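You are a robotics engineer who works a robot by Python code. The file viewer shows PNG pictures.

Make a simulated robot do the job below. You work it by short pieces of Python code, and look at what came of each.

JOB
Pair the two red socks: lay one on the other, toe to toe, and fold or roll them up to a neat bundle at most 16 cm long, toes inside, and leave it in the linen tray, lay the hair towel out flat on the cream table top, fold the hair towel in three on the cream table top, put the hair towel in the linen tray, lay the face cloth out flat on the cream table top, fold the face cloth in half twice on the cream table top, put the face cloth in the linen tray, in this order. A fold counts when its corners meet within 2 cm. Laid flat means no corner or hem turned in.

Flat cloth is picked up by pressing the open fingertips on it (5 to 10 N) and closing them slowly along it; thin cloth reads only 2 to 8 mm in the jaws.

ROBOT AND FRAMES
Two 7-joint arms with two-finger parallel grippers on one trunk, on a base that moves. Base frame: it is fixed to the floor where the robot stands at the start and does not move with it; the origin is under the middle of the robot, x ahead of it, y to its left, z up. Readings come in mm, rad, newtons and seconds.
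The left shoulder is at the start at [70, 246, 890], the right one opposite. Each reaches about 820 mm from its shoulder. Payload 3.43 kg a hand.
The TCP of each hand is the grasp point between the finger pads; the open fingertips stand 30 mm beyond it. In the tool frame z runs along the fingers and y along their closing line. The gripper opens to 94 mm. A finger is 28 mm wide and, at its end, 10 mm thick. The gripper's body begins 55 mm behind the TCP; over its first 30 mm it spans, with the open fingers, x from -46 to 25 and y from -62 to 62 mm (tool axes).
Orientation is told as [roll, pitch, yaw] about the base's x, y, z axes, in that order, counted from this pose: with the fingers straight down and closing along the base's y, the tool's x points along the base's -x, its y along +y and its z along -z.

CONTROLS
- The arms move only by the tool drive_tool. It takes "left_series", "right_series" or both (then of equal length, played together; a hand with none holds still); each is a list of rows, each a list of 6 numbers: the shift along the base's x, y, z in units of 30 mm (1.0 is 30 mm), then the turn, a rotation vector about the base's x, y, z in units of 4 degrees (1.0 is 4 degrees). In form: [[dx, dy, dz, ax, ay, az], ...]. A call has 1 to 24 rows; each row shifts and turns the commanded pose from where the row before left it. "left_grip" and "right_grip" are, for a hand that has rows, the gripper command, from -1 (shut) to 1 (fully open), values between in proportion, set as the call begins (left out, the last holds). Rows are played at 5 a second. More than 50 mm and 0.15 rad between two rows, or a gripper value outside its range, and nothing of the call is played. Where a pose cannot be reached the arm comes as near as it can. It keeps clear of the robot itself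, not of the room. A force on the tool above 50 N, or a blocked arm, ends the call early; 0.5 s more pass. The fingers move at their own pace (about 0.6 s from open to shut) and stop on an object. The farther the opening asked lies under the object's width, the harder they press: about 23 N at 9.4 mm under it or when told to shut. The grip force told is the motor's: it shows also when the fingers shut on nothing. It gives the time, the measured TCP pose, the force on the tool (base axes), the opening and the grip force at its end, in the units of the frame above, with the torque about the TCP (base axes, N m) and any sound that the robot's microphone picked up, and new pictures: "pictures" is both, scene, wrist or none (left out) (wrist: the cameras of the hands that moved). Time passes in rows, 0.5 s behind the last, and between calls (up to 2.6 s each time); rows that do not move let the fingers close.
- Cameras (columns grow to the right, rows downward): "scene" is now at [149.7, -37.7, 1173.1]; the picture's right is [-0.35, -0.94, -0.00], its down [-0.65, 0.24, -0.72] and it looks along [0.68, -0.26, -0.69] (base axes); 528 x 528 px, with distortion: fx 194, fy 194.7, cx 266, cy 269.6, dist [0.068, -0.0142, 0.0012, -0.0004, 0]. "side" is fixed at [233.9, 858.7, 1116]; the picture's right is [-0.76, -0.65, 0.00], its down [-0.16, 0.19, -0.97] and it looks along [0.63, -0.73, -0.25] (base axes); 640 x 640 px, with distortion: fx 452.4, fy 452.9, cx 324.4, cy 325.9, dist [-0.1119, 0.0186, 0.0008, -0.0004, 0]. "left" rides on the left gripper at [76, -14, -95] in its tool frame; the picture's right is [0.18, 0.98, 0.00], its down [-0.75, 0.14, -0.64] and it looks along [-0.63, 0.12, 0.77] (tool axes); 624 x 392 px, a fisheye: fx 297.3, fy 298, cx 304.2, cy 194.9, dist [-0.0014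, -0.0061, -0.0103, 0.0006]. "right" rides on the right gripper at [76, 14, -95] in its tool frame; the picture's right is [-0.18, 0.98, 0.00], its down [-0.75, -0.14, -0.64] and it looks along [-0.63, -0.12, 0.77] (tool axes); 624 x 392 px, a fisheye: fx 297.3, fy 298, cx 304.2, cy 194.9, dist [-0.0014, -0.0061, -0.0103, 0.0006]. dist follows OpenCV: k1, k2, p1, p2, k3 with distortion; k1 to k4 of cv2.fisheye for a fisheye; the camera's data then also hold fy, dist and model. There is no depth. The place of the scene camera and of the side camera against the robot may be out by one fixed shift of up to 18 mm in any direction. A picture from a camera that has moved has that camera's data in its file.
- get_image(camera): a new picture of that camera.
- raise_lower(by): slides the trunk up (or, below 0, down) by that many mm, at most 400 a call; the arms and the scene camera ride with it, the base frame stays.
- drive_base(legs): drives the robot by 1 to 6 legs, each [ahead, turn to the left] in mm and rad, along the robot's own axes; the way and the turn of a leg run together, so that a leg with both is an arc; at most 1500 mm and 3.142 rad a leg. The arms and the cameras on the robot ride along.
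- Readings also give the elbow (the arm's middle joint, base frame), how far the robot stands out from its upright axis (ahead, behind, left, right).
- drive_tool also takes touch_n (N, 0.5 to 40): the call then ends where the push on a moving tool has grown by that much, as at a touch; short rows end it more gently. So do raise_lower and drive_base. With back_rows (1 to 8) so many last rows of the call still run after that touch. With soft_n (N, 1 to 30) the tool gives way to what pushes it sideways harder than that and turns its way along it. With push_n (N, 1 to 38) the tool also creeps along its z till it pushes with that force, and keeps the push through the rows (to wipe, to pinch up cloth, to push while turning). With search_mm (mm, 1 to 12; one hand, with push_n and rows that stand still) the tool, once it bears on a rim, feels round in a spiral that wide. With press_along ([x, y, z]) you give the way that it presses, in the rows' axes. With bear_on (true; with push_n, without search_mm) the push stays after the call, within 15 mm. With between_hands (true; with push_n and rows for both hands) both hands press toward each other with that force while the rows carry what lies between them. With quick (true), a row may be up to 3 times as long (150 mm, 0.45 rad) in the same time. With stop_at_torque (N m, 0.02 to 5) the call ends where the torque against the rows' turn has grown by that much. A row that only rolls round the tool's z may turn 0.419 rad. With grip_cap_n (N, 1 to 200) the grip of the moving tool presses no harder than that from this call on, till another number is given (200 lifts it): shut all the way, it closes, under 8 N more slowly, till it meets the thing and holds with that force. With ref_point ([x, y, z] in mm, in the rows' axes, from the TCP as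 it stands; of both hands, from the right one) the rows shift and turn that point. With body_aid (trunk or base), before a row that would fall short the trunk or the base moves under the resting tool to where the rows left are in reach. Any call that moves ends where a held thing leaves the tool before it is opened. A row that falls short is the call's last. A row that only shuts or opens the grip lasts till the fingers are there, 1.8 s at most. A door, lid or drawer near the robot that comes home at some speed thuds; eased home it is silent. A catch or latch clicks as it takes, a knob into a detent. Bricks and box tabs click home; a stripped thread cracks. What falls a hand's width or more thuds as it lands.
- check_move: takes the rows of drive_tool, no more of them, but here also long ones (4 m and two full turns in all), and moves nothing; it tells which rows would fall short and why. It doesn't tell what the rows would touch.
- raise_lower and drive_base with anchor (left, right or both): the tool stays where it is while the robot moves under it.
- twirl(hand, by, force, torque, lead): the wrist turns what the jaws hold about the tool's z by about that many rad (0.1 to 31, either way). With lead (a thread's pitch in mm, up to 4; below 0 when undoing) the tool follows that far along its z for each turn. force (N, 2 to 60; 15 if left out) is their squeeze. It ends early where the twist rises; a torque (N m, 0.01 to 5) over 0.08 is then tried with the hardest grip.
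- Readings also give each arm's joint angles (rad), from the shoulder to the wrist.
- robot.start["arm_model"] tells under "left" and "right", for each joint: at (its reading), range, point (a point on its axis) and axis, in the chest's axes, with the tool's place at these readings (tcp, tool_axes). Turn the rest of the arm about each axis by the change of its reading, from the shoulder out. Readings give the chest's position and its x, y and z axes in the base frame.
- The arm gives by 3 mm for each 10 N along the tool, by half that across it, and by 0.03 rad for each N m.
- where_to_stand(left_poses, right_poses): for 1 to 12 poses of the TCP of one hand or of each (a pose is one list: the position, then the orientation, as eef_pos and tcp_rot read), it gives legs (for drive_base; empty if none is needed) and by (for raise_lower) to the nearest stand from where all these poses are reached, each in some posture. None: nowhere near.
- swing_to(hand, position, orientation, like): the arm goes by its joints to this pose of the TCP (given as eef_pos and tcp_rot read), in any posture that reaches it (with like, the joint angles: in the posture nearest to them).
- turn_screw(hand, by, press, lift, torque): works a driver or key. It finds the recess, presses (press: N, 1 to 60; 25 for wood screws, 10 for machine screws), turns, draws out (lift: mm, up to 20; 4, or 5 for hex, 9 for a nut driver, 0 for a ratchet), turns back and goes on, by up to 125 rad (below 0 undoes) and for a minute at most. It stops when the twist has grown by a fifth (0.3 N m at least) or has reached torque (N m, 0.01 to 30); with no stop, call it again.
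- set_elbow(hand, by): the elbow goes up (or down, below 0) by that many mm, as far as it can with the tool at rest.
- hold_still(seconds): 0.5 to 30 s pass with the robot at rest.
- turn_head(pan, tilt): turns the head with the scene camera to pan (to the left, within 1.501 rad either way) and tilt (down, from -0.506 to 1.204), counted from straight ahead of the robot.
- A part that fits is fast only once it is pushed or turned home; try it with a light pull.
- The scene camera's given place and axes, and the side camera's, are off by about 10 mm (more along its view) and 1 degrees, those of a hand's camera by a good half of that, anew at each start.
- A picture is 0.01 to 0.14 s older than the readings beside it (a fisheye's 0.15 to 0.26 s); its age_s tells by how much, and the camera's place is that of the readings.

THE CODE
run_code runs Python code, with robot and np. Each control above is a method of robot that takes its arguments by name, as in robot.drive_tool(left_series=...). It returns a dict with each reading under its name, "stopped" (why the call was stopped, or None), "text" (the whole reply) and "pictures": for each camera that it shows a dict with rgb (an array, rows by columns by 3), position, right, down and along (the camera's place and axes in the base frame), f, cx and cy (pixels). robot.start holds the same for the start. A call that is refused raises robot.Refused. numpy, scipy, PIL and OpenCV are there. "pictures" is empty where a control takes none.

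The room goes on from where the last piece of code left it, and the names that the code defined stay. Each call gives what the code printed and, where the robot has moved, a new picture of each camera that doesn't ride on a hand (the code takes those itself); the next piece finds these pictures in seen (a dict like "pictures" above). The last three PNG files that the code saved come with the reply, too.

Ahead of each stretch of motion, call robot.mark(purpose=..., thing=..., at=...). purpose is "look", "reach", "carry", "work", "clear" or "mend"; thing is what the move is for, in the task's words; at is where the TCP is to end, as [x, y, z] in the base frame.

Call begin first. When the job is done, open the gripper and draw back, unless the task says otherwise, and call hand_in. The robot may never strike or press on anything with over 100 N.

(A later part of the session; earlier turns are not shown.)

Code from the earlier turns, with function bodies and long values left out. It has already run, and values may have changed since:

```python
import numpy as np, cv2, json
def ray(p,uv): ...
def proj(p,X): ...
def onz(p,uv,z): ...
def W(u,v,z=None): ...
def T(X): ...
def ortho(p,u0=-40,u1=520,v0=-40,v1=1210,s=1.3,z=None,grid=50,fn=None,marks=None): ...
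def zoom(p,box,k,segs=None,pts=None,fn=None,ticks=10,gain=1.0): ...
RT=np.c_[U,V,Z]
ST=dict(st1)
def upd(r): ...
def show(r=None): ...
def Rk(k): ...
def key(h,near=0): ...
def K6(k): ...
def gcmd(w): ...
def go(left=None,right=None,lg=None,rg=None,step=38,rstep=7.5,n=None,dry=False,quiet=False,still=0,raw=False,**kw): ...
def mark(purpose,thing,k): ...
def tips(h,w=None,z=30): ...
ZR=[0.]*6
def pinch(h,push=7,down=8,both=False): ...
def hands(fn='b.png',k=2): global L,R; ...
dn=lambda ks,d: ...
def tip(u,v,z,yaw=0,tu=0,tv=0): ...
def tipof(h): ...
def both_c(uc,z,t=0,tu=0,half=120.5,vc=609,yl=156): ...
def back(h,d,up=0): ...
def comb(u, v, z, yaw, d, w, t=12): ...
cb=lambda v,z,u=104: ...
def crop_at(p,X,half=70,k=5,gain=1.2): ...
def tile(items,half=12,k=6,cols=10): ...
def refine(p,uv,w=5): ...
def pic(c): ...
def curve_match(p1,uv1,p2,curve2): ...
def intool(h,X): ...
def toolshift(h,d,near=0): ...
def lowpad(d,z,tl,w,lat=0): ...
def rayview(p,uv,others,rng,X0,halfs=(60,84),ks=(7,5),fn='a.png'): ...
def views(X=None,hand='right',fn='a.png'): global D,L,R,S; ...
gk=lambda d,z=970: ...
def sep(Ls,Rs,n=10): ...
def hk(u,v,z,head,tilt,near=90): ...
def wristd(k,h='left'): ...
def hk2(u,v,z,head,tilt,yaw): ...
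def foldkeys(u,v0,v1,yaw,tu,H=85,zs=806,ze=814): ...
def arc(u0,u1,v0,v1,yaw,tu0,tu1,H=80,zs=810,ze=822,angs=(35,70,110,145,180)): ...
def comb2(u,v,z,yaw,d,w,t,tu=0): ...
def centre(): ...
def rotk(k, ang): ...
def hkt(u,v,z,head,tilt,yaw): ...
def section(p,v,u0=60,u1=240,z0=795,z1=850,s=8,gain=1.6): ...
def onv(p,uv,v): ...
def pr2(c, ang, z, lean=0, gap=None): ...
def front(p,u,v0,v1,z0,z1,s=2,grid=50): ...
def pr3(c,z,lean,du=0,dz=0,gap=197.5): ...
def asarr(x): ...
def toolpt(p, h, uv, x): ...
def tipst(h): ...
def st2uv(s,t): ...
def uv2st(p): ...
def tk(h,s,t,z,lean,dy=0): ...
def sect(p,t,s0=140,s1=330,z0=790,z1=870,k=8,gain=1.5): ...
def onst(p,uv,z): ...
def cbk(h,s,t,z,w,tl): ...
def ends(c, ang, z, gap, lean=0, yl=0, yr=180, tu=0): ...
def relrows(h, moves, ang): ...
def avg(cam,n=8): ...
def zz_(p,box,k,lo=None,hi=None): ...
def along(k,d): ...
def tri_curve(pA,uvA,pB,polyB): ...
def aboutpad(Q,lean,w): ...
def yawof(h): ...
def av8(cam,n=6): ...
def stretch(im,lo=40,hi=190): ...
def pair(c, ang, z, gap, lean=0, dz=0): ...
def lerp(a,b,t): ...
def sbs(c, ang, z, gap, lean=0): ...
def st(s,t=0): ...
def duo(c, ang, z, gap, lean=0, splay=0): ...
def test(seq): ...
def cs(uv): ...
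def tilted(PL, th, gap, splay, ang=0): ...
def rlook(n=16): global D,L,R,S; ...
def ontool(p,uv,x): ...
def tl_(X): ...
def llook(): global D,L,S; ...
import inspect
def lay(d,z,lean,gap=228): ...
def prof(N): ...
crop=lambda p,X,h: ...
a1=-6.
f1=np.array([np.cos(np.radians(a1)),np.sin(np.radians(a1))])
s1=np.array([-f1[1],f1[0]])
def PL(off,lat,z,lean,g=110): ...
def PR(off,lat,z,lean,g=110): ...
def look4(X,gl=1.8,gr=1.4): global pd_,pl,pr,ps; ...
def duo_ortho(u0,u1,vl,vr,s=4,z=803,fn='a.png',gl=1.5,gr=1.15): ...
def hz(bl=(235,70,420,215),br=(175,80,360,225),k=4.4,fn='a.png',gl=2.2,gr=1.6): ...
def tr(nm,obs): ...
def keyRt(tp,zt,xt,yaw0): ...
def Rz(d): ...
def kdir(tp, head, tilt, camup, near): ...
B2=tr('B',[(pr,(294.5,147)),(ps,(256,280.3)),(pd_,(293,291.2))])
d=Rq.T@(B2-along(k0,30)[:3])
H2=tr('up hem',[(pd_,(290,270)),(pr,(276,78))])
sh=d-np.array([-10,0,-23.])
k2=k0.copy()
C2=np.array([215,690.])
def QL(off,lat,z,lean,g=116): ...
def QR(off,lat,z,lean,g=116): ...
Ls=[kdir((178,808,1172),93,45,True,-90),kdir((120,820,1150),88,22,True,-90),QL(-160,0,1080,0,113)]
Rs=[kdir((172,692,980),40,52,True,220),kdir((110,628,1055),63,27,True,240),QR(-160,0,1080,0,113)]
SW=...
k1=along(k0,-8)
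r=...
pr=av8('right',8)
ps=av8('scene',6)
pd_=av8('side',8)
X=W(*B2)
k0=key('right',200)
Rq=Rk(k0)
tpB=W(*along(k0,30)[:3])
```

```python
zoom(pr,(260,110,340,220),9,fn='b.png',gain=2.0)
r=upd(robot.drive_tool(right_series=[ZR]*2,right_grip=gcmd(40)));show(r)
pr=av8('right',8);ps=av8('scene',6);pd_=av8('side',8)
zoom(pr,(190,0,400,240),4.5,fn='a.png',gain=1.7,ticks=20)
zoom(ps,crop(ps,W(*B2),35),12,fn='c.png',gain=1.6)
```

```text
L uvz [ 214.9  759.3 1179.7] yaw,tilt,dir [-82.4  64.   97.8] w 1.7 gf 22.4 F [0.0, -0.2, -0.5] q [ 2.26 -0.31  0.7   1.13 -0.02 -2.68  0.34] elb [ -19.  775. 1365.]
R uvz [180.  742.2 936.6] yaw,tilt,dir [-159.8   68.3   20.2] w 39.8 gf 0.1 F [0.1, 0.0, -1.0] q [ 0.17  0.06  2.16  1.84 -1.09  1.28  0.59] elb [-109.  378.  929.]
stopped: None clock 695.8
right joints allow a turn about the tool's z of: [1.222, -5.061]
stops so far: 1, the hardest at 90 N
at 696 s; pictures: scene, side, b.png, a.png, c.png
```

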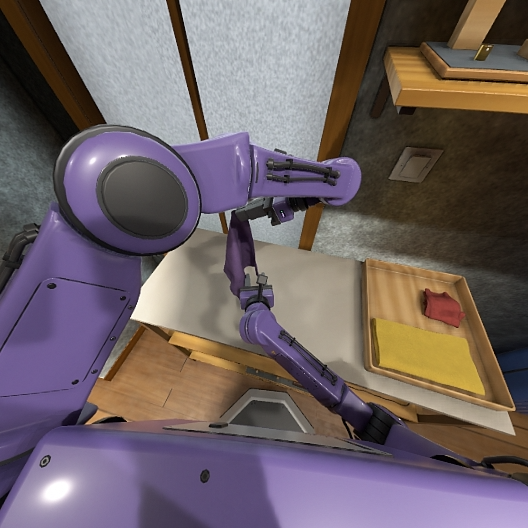

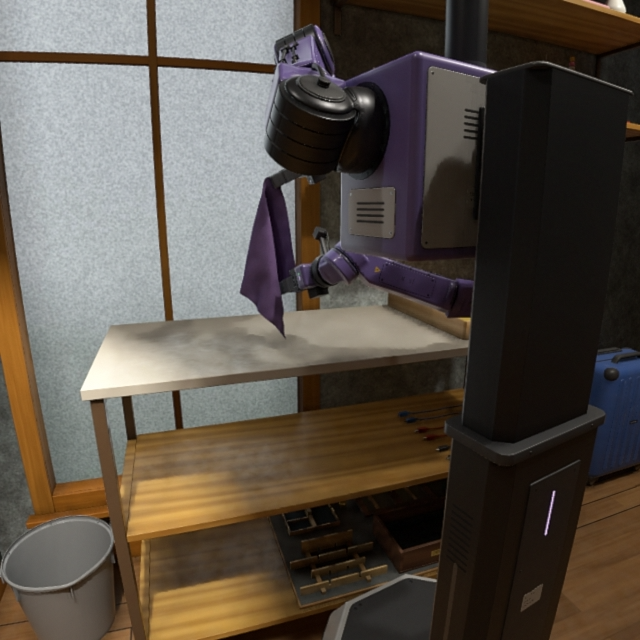

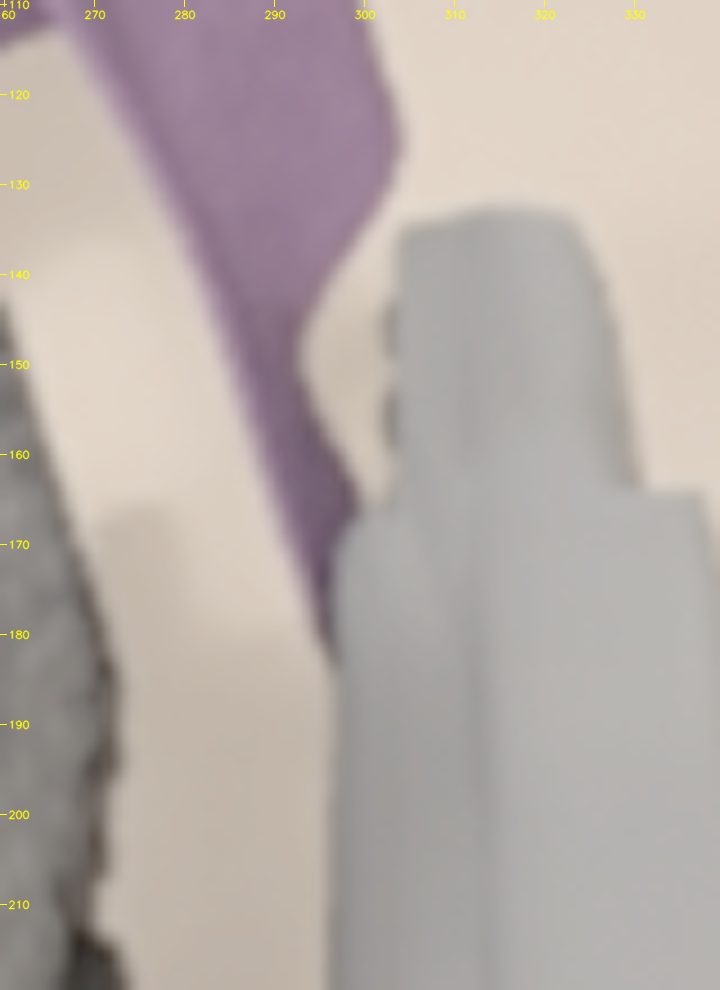

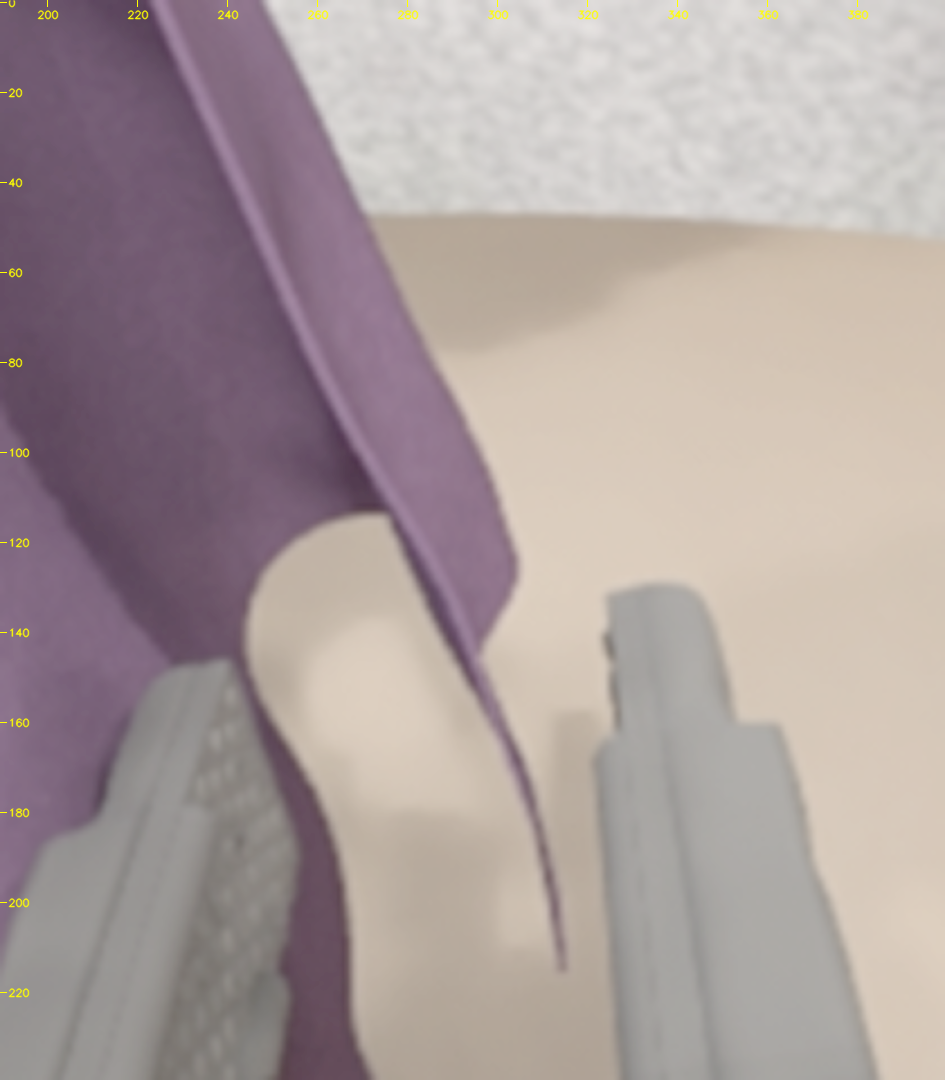

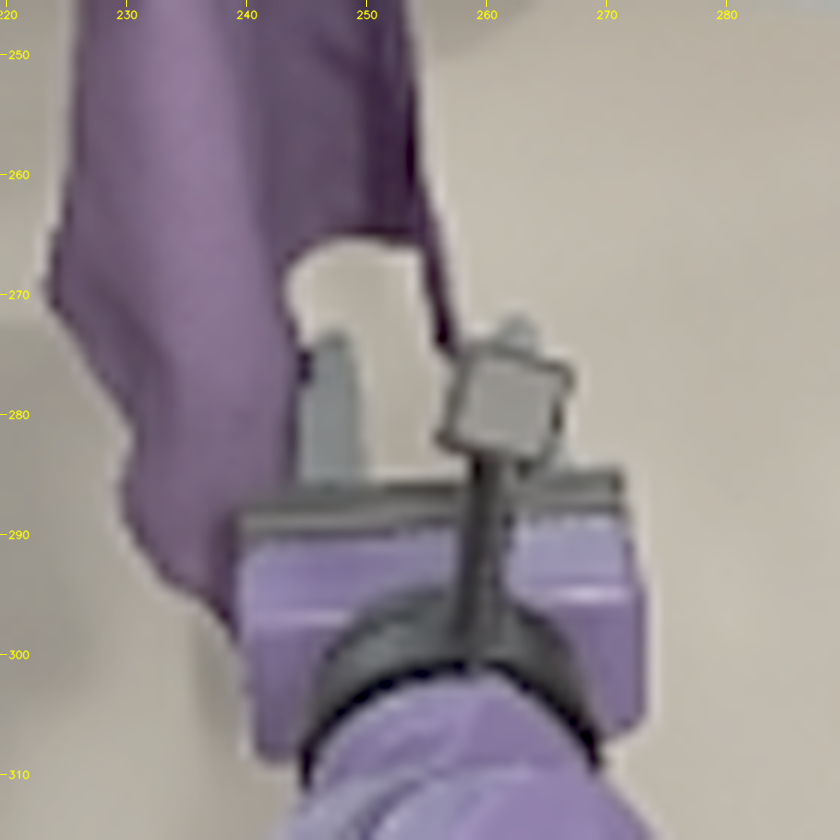

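```python
k0=key('right',200);Rq=RT.T@Rk(k0);tp=along(k0,30)[:3]
for z in (914,917,920):
    Bz=np.ravel(T(onz(pr,(314.5,215.5),z)));print(z,Bz.round(1),(Rq.T@(Bz-tp)).round(1))
zoom(pd_,(262,225,312,300),12,fn='a.png',gain=2.2)
for px,py in [((293,262),None)]: pass
# hem points: side-camera silhouette against the right-camera hem line
hem=[(224,0),(240,37),(258,78),(277,113),(293,143),(305,172),(311,195),(314.5,215.5)]
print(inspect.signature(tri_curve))
```

```text
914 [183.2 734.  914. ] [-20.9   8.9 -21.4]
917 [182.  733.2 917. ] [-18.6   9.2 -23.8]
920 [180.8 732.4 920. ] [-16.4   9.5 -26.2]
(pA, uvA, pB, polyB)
at 696 s; pictures: a.png
```

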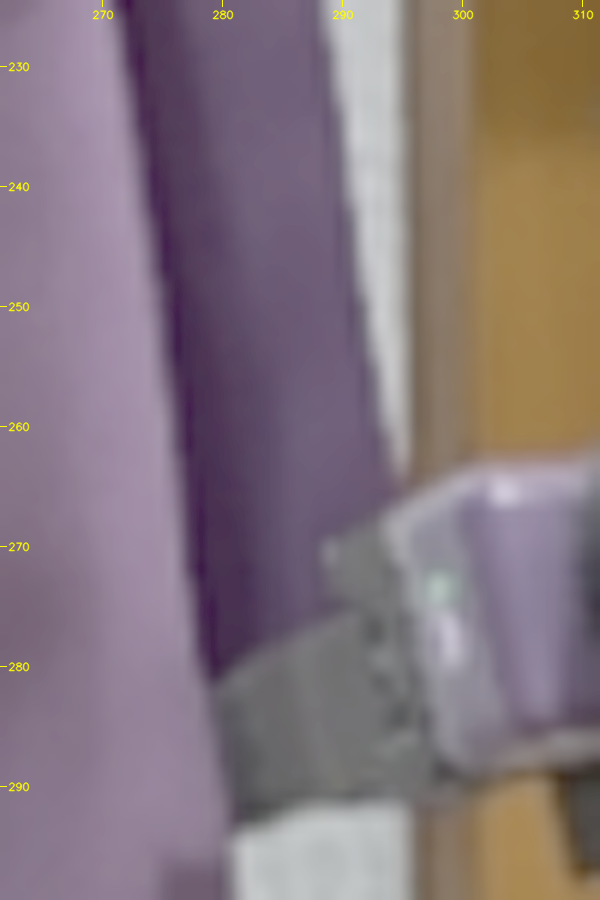

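```python
Bz=np.array([182.,733.2,917.])
kq=kdir(Bz,20,74,True,200);Rq=RT.T@Rk(kq)
k2=kq.copy();k2[:3]+=Rq@np.array([12,-1,15.5])
r=go(right=[k2],dry=True,step=8)
if 'every row' in r['text']:
    mark('mend','face cloth',k2)
    r=go(right=[k2],step=8,rstep=4)
    pr=av8('right',8);ps=av8('scene',6);pd_=av8('side',8)
    zoom(pr,(190,0,400,240),4.5,fn='a.png',gain=1.7,ticks=20)
    zoom(pd_,(262,240,312,305),12,fn='b.png',gain=2.2)
    print(np.round(proj(pr,W(*Bz)),1))
    k0=key('right',200);Rq=RT.T@Rk(k0);tp=along(k0,30)[:3]
    for q in [(14,0,0),(14,0,-20),(14,0,-28),(-14,0,0),(-14,0,-20)]: print(q,np.round(proj(pr,W(*(tp+Rq@np.array(q,float)))),0))
```

```text
2 rows: every row is in reach
L uvz [ 214.9  759.5 1179.6] yaw,tilt,dir [-82.4  64.   97.8] w 1.7 gf 22.7 F [-0.2, 0.4, -1.1] q [ 2.26 -0.31  0.7   1.13 -0.02 -2.68  0.34] elb [ -19.  775. 1365.]
R uvz [172.  729.4 930.8] yaw,tilt,dir [-159.9   74.    20.1] w 39.8 gf 0.1 F [0.0, 1.5, 0.4] q [ 0.13  0.12  2.13  1.86 -1.2   1.2   0.74] elb [-114.  356.  930.]
stopped: None clock 696.9
right joints allow a turn about the tool's z of: [2.094, -5.061]
stops so far: 1, the hardest at 90 N
[[292.6 196.9]]
(14, 0, 0) [[283. 136.]]
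(14, 0, -20) [[280. 159.]]
(14, 0, -28) [[279. 170.]]
(-14, 0, 0) [[295. 183.]]
(-14, 0, -20) [[294. 209.]]
at 697 s; pictures: scene, side, a.png, b.png
```

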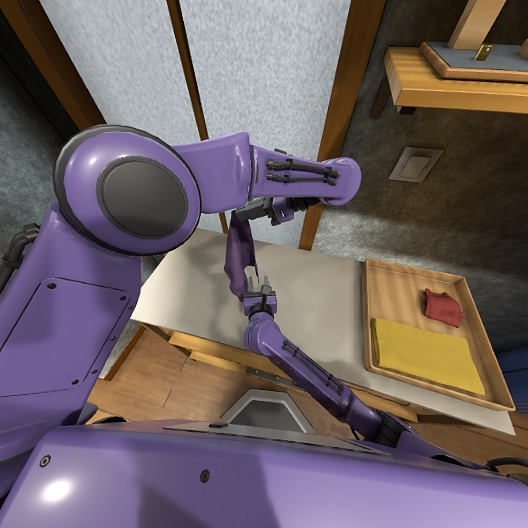

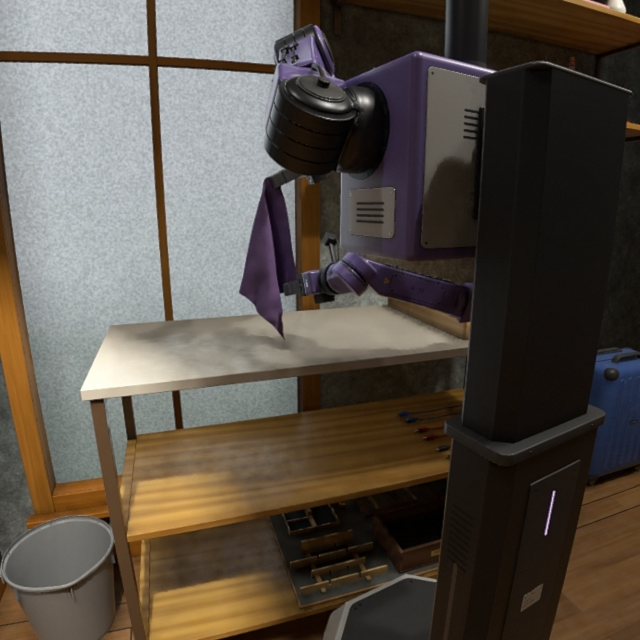

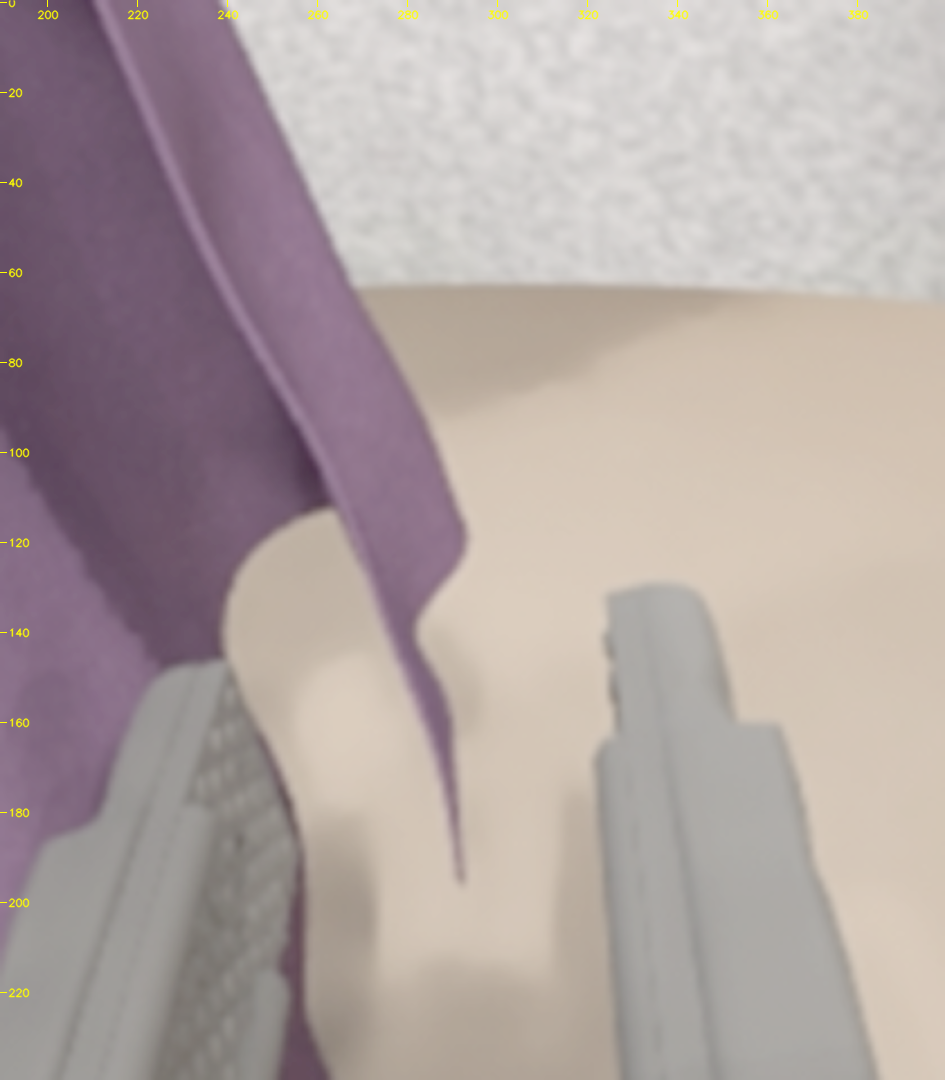

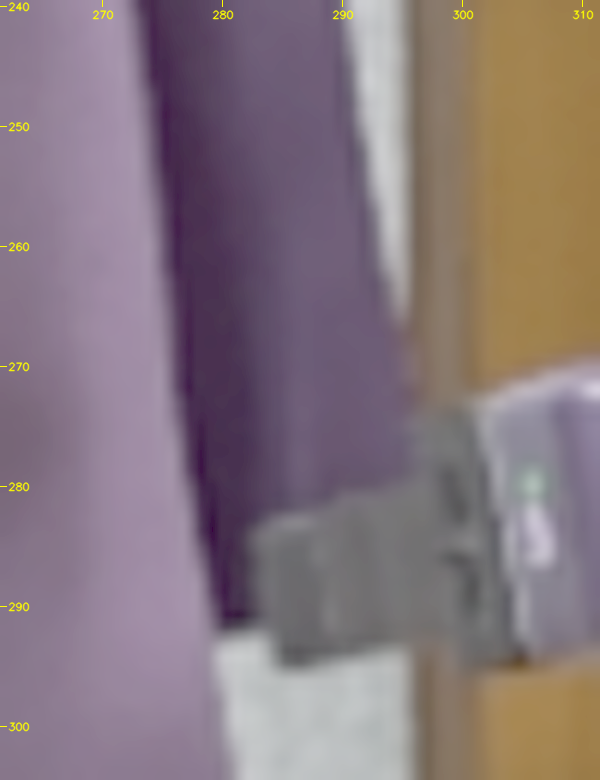

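```python
r=upd(robot.drive_tool(right_series=[ZR]*3,right_grip=-1,grip_cap_n=200));show(r)
r=go(left=Ls,right=Rs,dry=True,step=24,rstep=7)
if 'every row' in r['text'] and 1.2<ST['right_grip_width']<2.4 and ST['right_gripper_force']>8:
    mark('mend','face cloth',Rs[-1])
    r=go(left=Ls,right=Rs,step=24,rstep=7)
pl=av8('left',3);pr=av8('right',3);ps=av8('scene',6);pd_=av8('side',6)
X=W(55,707,960)
zoom(ps,crop(ps,X,70),7,fn='b.png',gain=1.6);zoom(pd_,crop(pd_,X,90),6,fn='c.png',gain=1.7)
hands('h.png')
```

```text
L uvz [ 214.9  759.2 1179.7] yaw,tilt,dir [-82.4  64.   97.8] w 1.7 gf 22.9 F [0.1, 0.4, 0.2] q [ 2.26 -0.31  0.7   1.13 -0.02 -2.68  0.34] elb [ -19.  775. 1365.]
R uvz [172.1 729.1 930.6] yaw,tilt,dir [-159.9   74.    20.2] w 1.8 gf 22.8 F [0.5, -0.3, 1.1] q [ 0.13  0.12  2.13  1.86 -1.2   1.2   0.74] elb [-114.  356.  930.]
stopped: None clock 698.1
right joints allow a turn about the tool's z of: [2.094, -5.061]
stops so far: 1, the hardest at 90 N
18 rows: every row is in reach
L uvz [  69.2  818.6 1111.2] yaw,tilt,dir [-96.    0.1 -96. ] w 1.7 gf 23.3 F [0.2, -0.9, 0.2] q [ 2.12  0.95  1.27  2.2  -0.64 -1.84 -0.08] elb [-134. 1084. 1308.]
R uvz [  43.1  595.2 1110.4] yaw,tilt,dir [-96.    0.3 -42.9] w 1.8 gf 23.0 F [-0.6, 0.1, -0.5] q [ 1.4   0.51  1.99  2.23  0.67  2.5  -0.57] elb [ 109.  289. 1182.]
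stopped: None clock 702.3
left joints allow a turn about the tool's z of: [3.665, -3.84]
right joints allow a turn about the tool's z of: [3.84, -2.618]
stops so far: 1, the hardest at 90 N
at 704 s; pictures: scene, side, b.png, c.png, h.png
```

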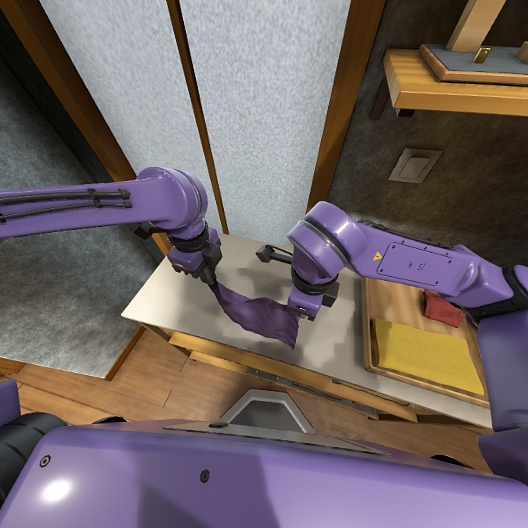

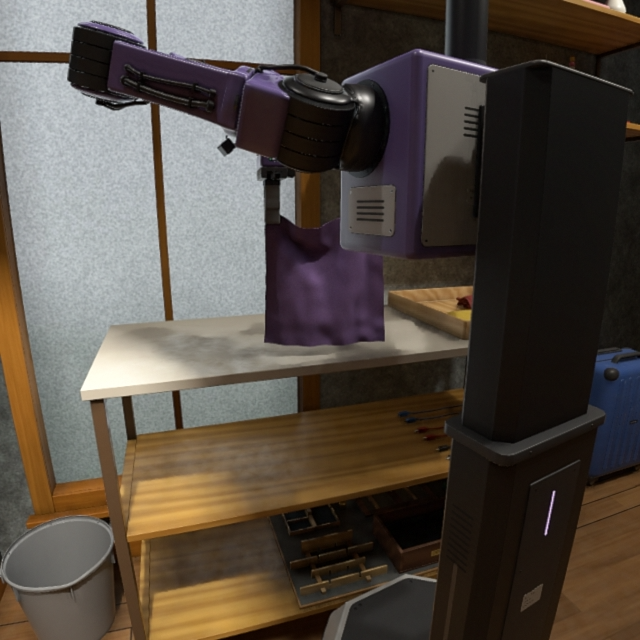

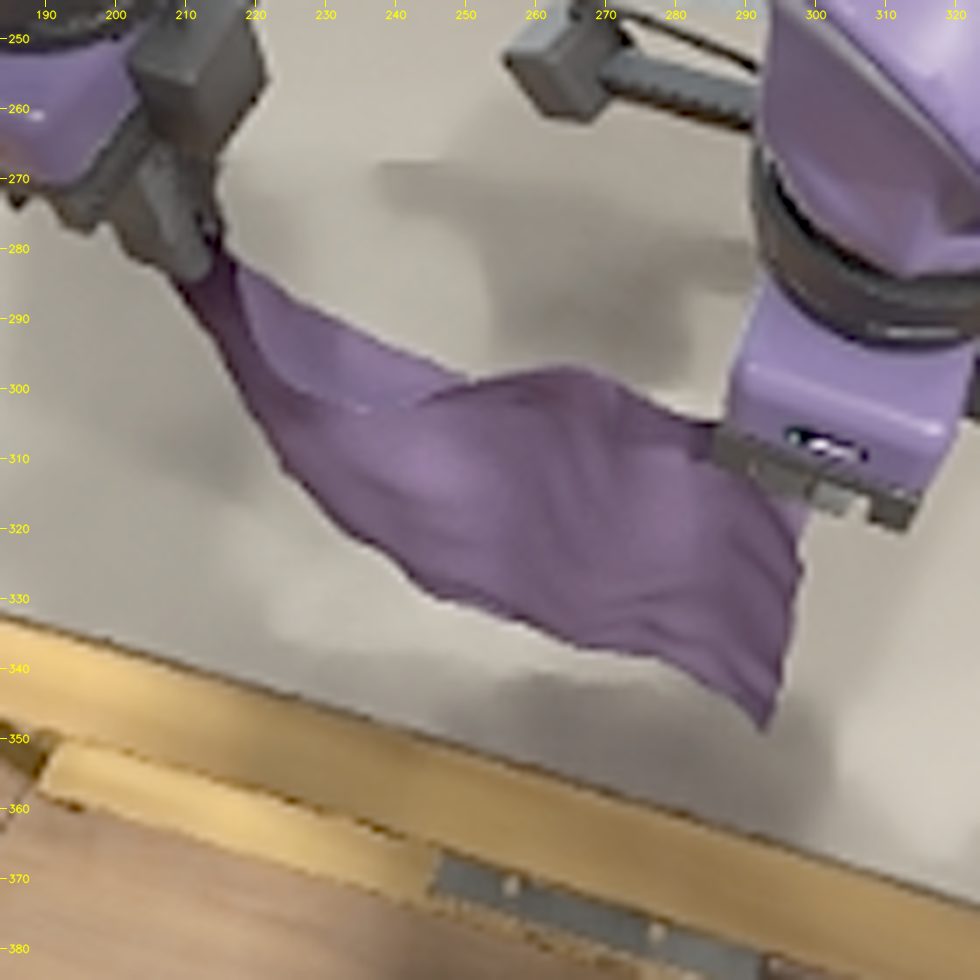

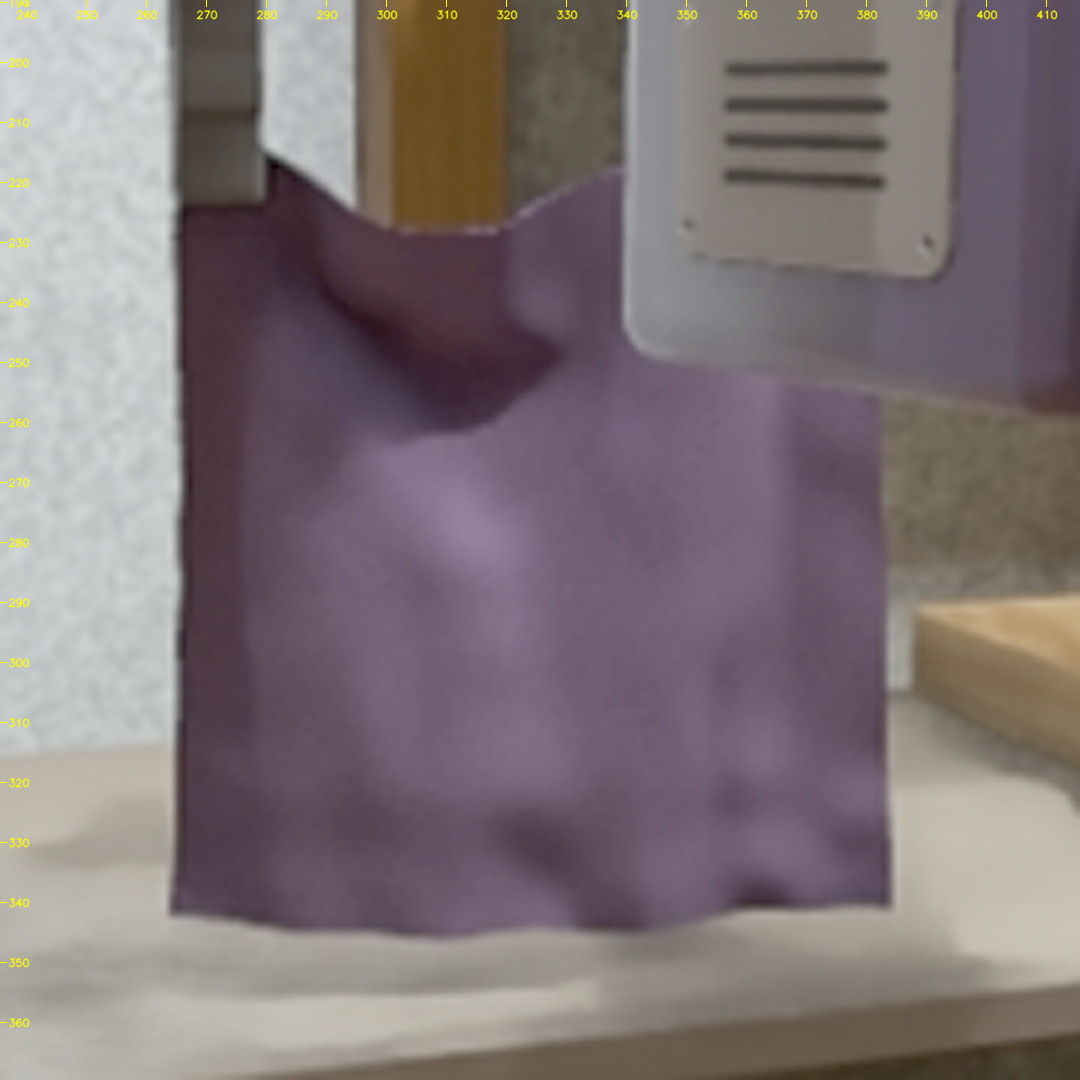

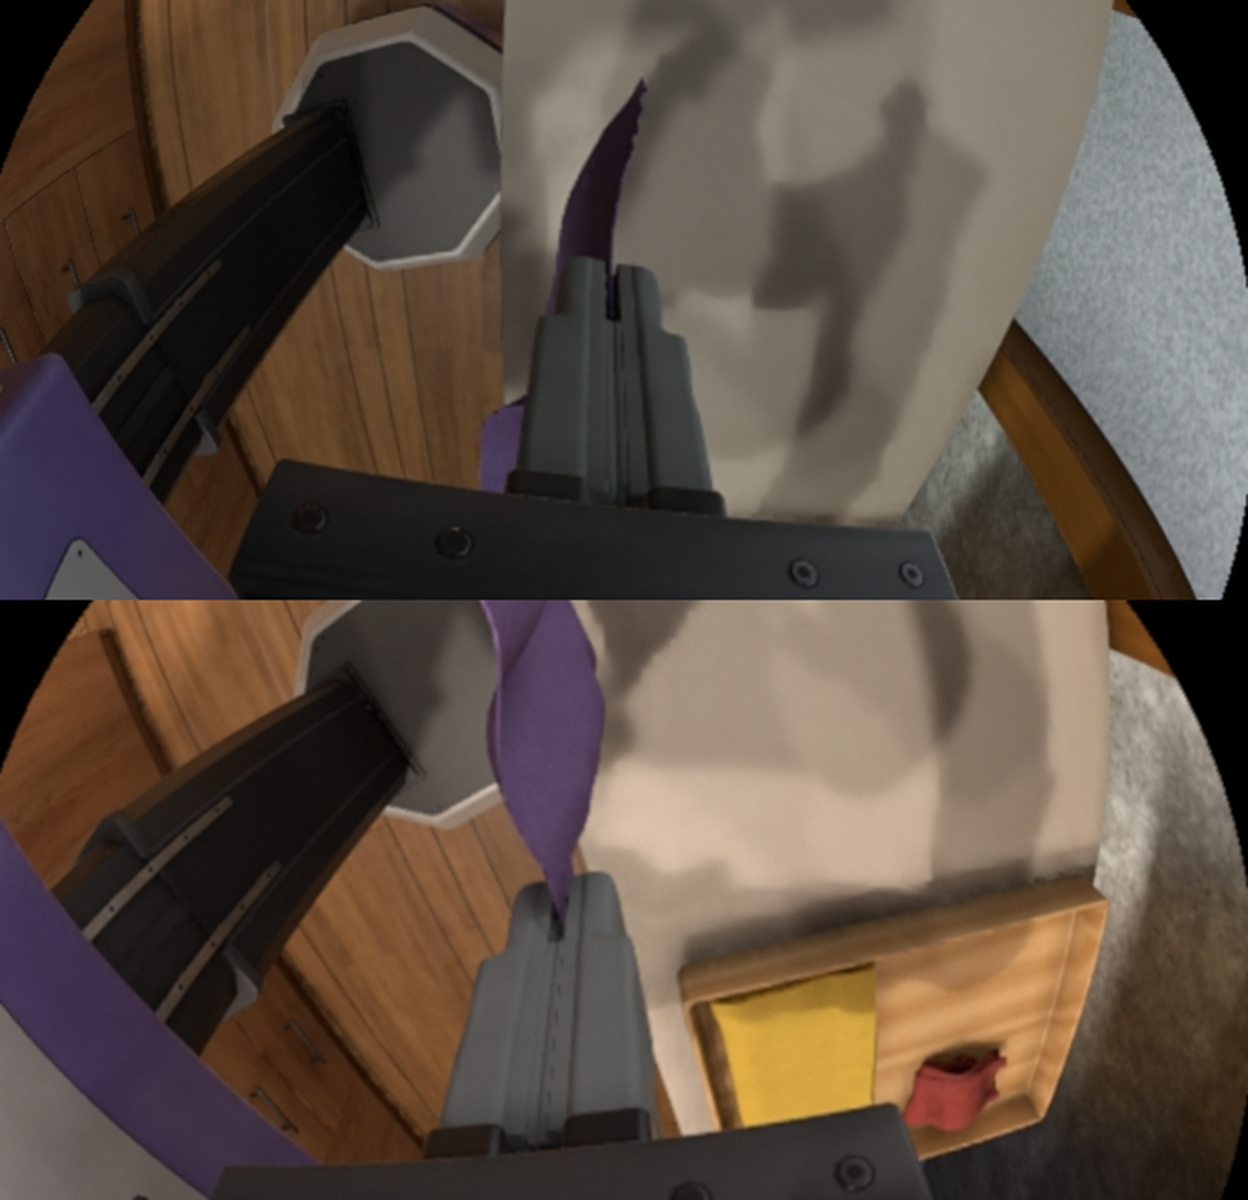

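```python
tr('bottom L',[(pl,(321,39)),(pd_,(264,342))]);tr('bottom R',[(ps,(292.7,349)),(pd_,(384,341))])
g=120.5
SW1=[(-155,1062,0),(-132,1042,0),(-88,1002,0),(-35,957,0),(24,917,3),(88,891,8),(142,882,12)]
Ls=[QL(o,0,z,l,g) for o,z,l in SW1];Rs=[QR(o,0,z,l,g) for o,z,l in SW1]
r=go(left=Ls,right=Rs,dry=True,step=19,rstep=7)
if 'every row' in r['text']:
    mark('carry','face cloth',Ls[-1])
    r=go(left=Ls,right=Rs,step=19,rstep=7)
pl=av8('left',3);pr=av8('right',3);ps=av8('scene',8);pd_=av8('side',6)
X=W(250,690,830)
ortho(ps,80,380,520,870,3.5,802,fn='b.png',grid=20);zoom(pd_,crop(pd_,X,80),7,fn='c.png',gain=1.7)
hands('h.png')
```

```text
bottom L [ 92.6 835.7 828.4] [0.3 0.2]
bottom R [ 35.2 578.4 822.5] [0.3 0.3]
22 rows: every row is in reach
L uvz [360.8 796.4 911. ] yaw,tilt,dir [-95.9  12.1  -6.4] w 1.7 gf 23.4 F [-0.3, 0.1, 0.2] q [ 1.48  0.2   1.33  0.86 -1.18 -1.32 -0.8 ] elb [  19.  924. 1178.]
R uvz [338.1 556.6 911.6] yaw,tilt,dir [-95.9  12.1  -5.1] w 1.8 gf 22.7 F [0.3, -2.1, 0.3] q [ 1.16  0.49  1.84  1.36  0.48  1.76 -1.  ] elb [  94.  292. 1112.]
stopped: None clock 708.8
left joints allow a turn about the tool's z of: [2.094, -4.363]
right joints allow a turn about the tool's z of: [4.538, -2.269]
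stops so far: 1, the hardest at 90 N
at 709 s; pictures: scene, side, b.png, c.png, h.png
```

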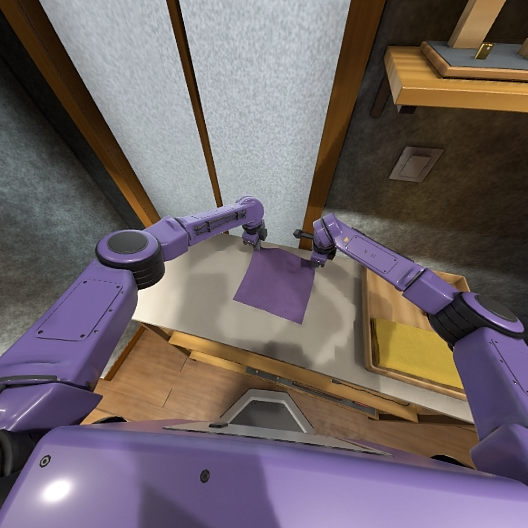

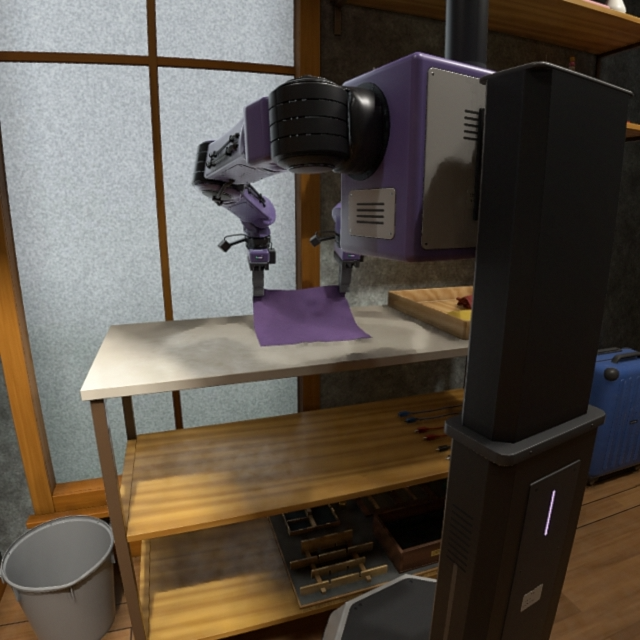

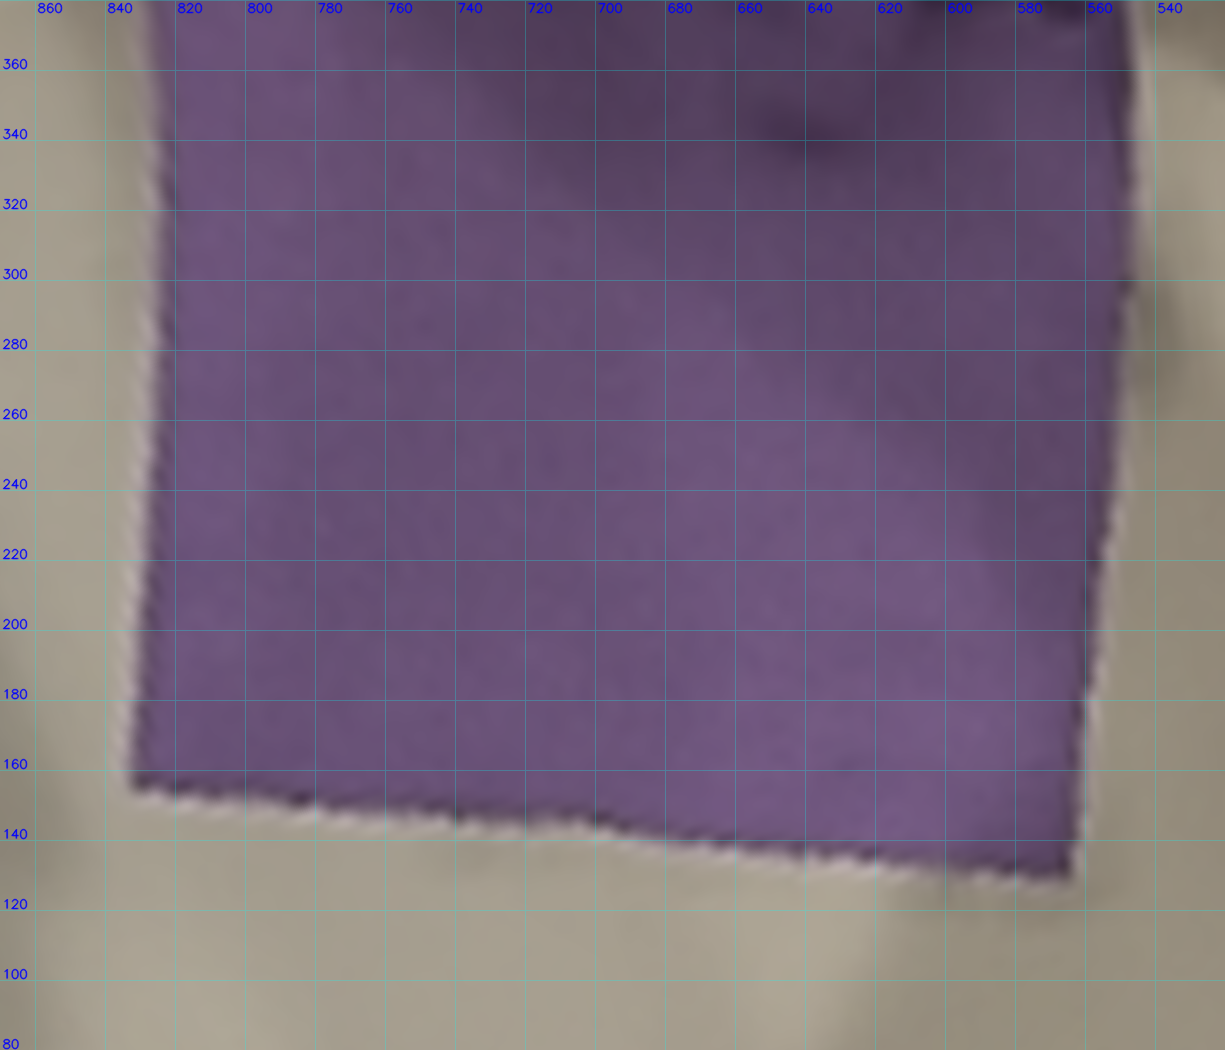

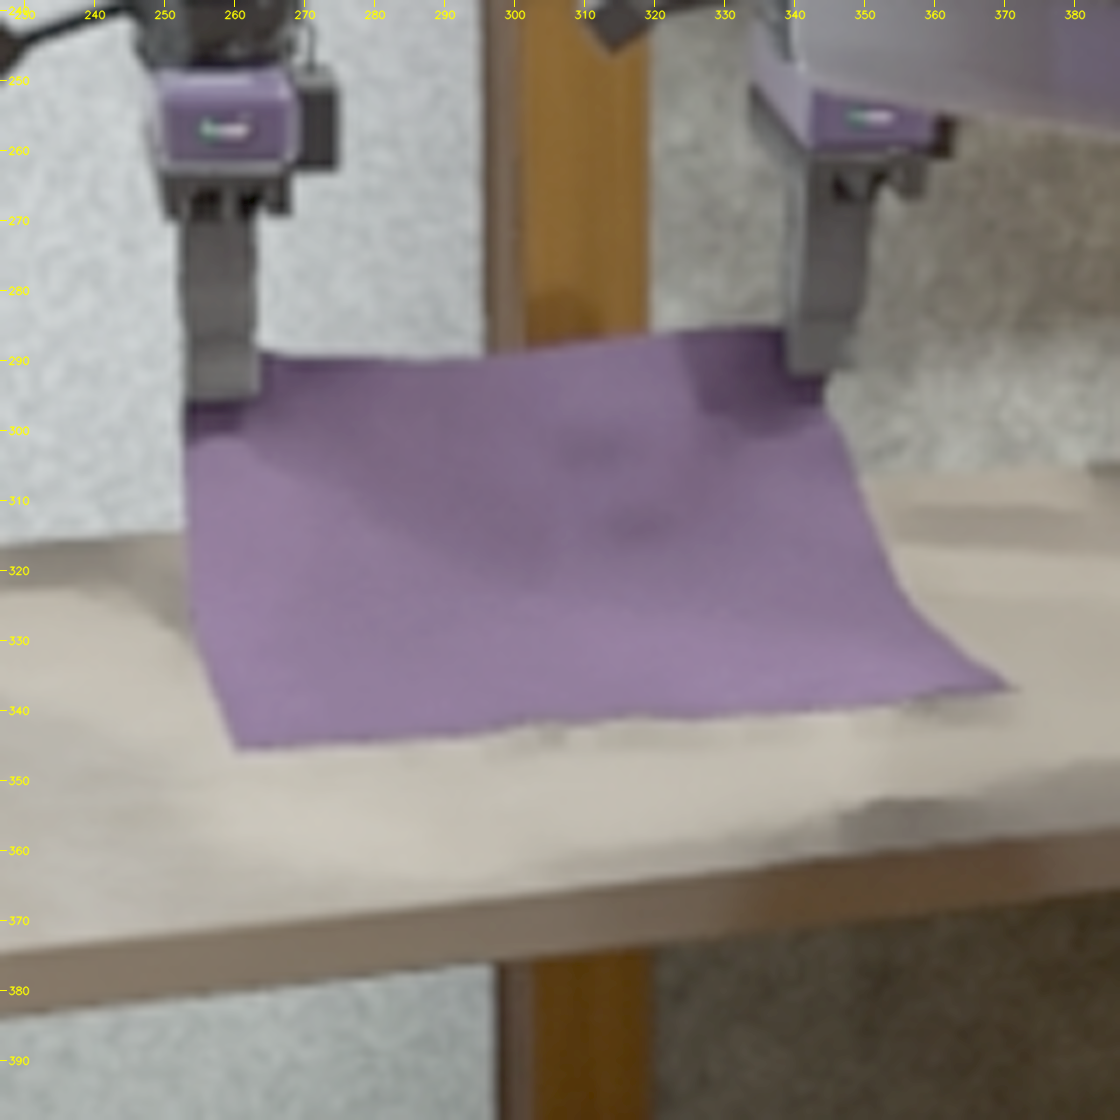

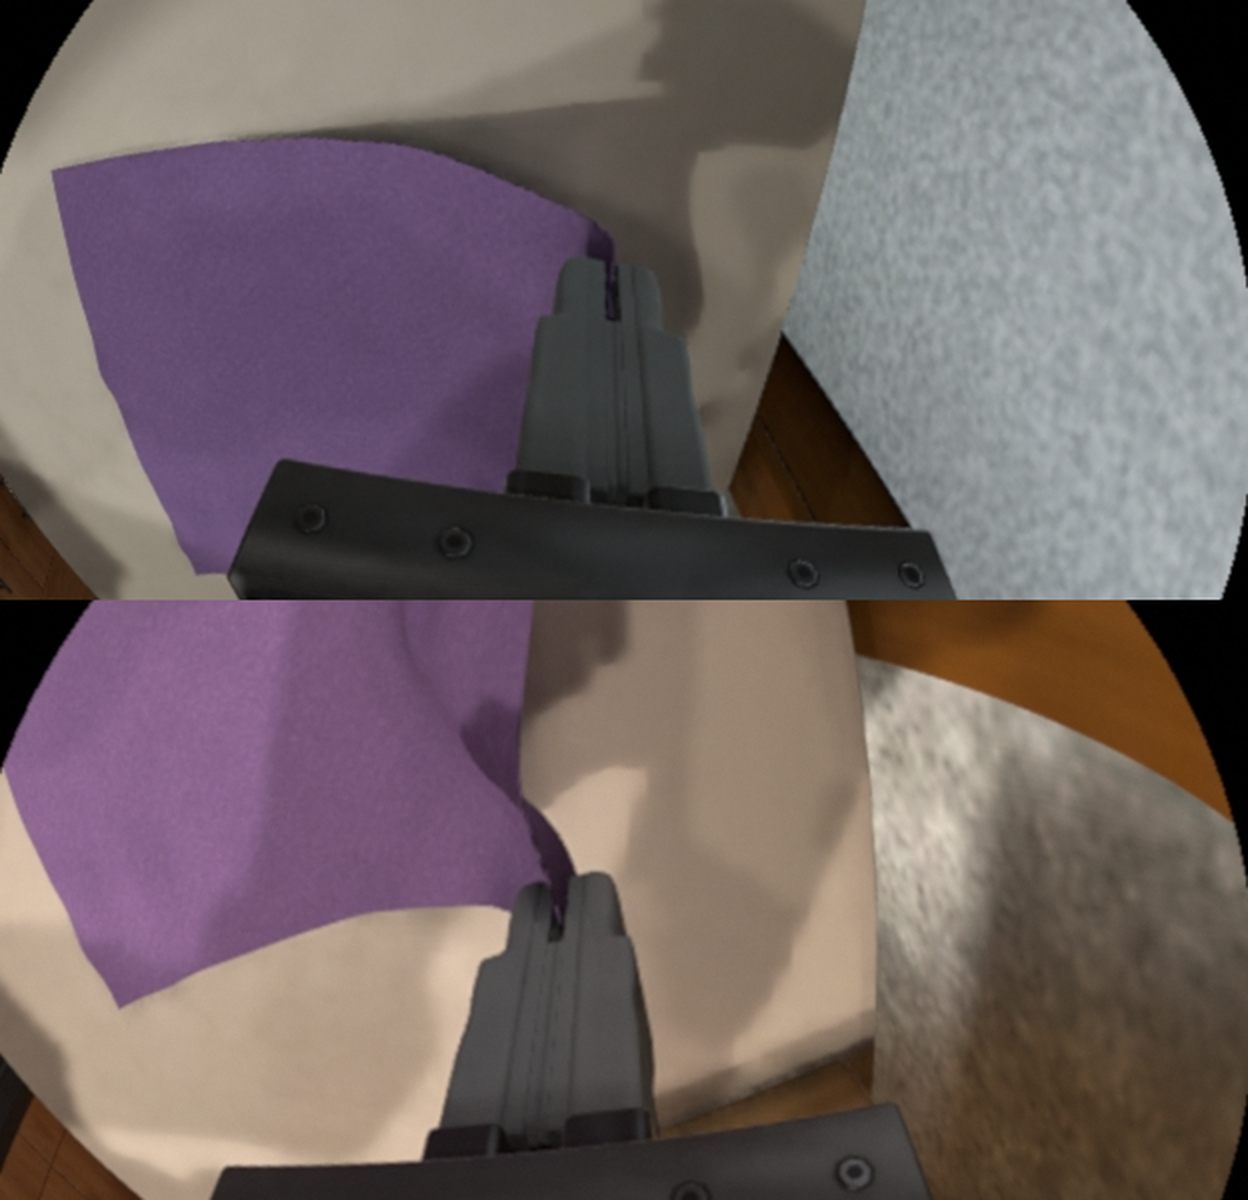

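```python
cL=np.ravel(T(onz(pl,(26.5,85.5),801.5)));cR=np.ravel(T(onz(pr,(60,204),801.5)));print(cL,cR)
offl=lambda c:((c[:2]-C2)@f1,(c[:2]-C2)@s1)
print(offl(cL),offl(cR))
SW2=[(104,900,14),(62,912,18),(20,890,24),(-17,857,30),(-47,823,35)]
Ls=[QL(o,0,z,l,g) for o,z,l in SW2];Rs=[QR(o-(3 if o<0 else 0),0,z+(3 if z>850 else 0),l,g) for o,z,l in SW2]
r=go(left=Ls,right=Rs,dry=True,step=15,rstep=6)
if 'every row' in r['text']:
    mark('work','face cloth',Ls[-1])
    r=go(left=Ls,right=Rs,step=15,rstep=6)
pl=av8('left',5);pr=av8('right',5);ps=av8('scene',8);pd_=av8('side',6)
X=W(215,690,810)
ortho(ps,100,330,520,870,3.5,803,fn='b.png',grid=20);zoom(pd_,crop(pd_,X,80),7,fn='c.png',gain=1.7)
hands('h.png')
```

```text
[160.61088034 831.06029164 801.5       ] [128.97348977 561.07678098 801.5       ]
(np.float64(-68.83598588374689), np.float64(134.60233750605238)) (np.float64(-72.07910204040851), np.float64(-137.2091830507975))
19 rows: every row is in reach
L uvz [164.5 814.9 847. ] yaw,tilt,dir [-95.9  34.8  -5.5] w 1.7 gf 23.1 F [0.2, 0.0, 0.5] q [ 1.4   0.87  1.11  2.05 -2.38 -1.04  0.11] elb [ -99. 1079. 1161.]
R uvz [134.5 576.5 847.1] yaw,tilt,dir [-96.   34.7  -6.1] w 1.8 gf 22.8 F [0.3, -0.2, 0.5] q [ 0.99  0.59  1.44  2.08 -0.31  1.97 -0.34] elb [  60.  261. 1068.]
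stopped: None clock 713.3
left joints allow a turn about the tool's z of: [4.363, -3.665]
right joints allow a turn about the tool's z of: [4.363, -4.014]
stops so far: 1, the hardest at 90 N
at 713 s; pictures: scene, side, b.png, c.png, h.png
```

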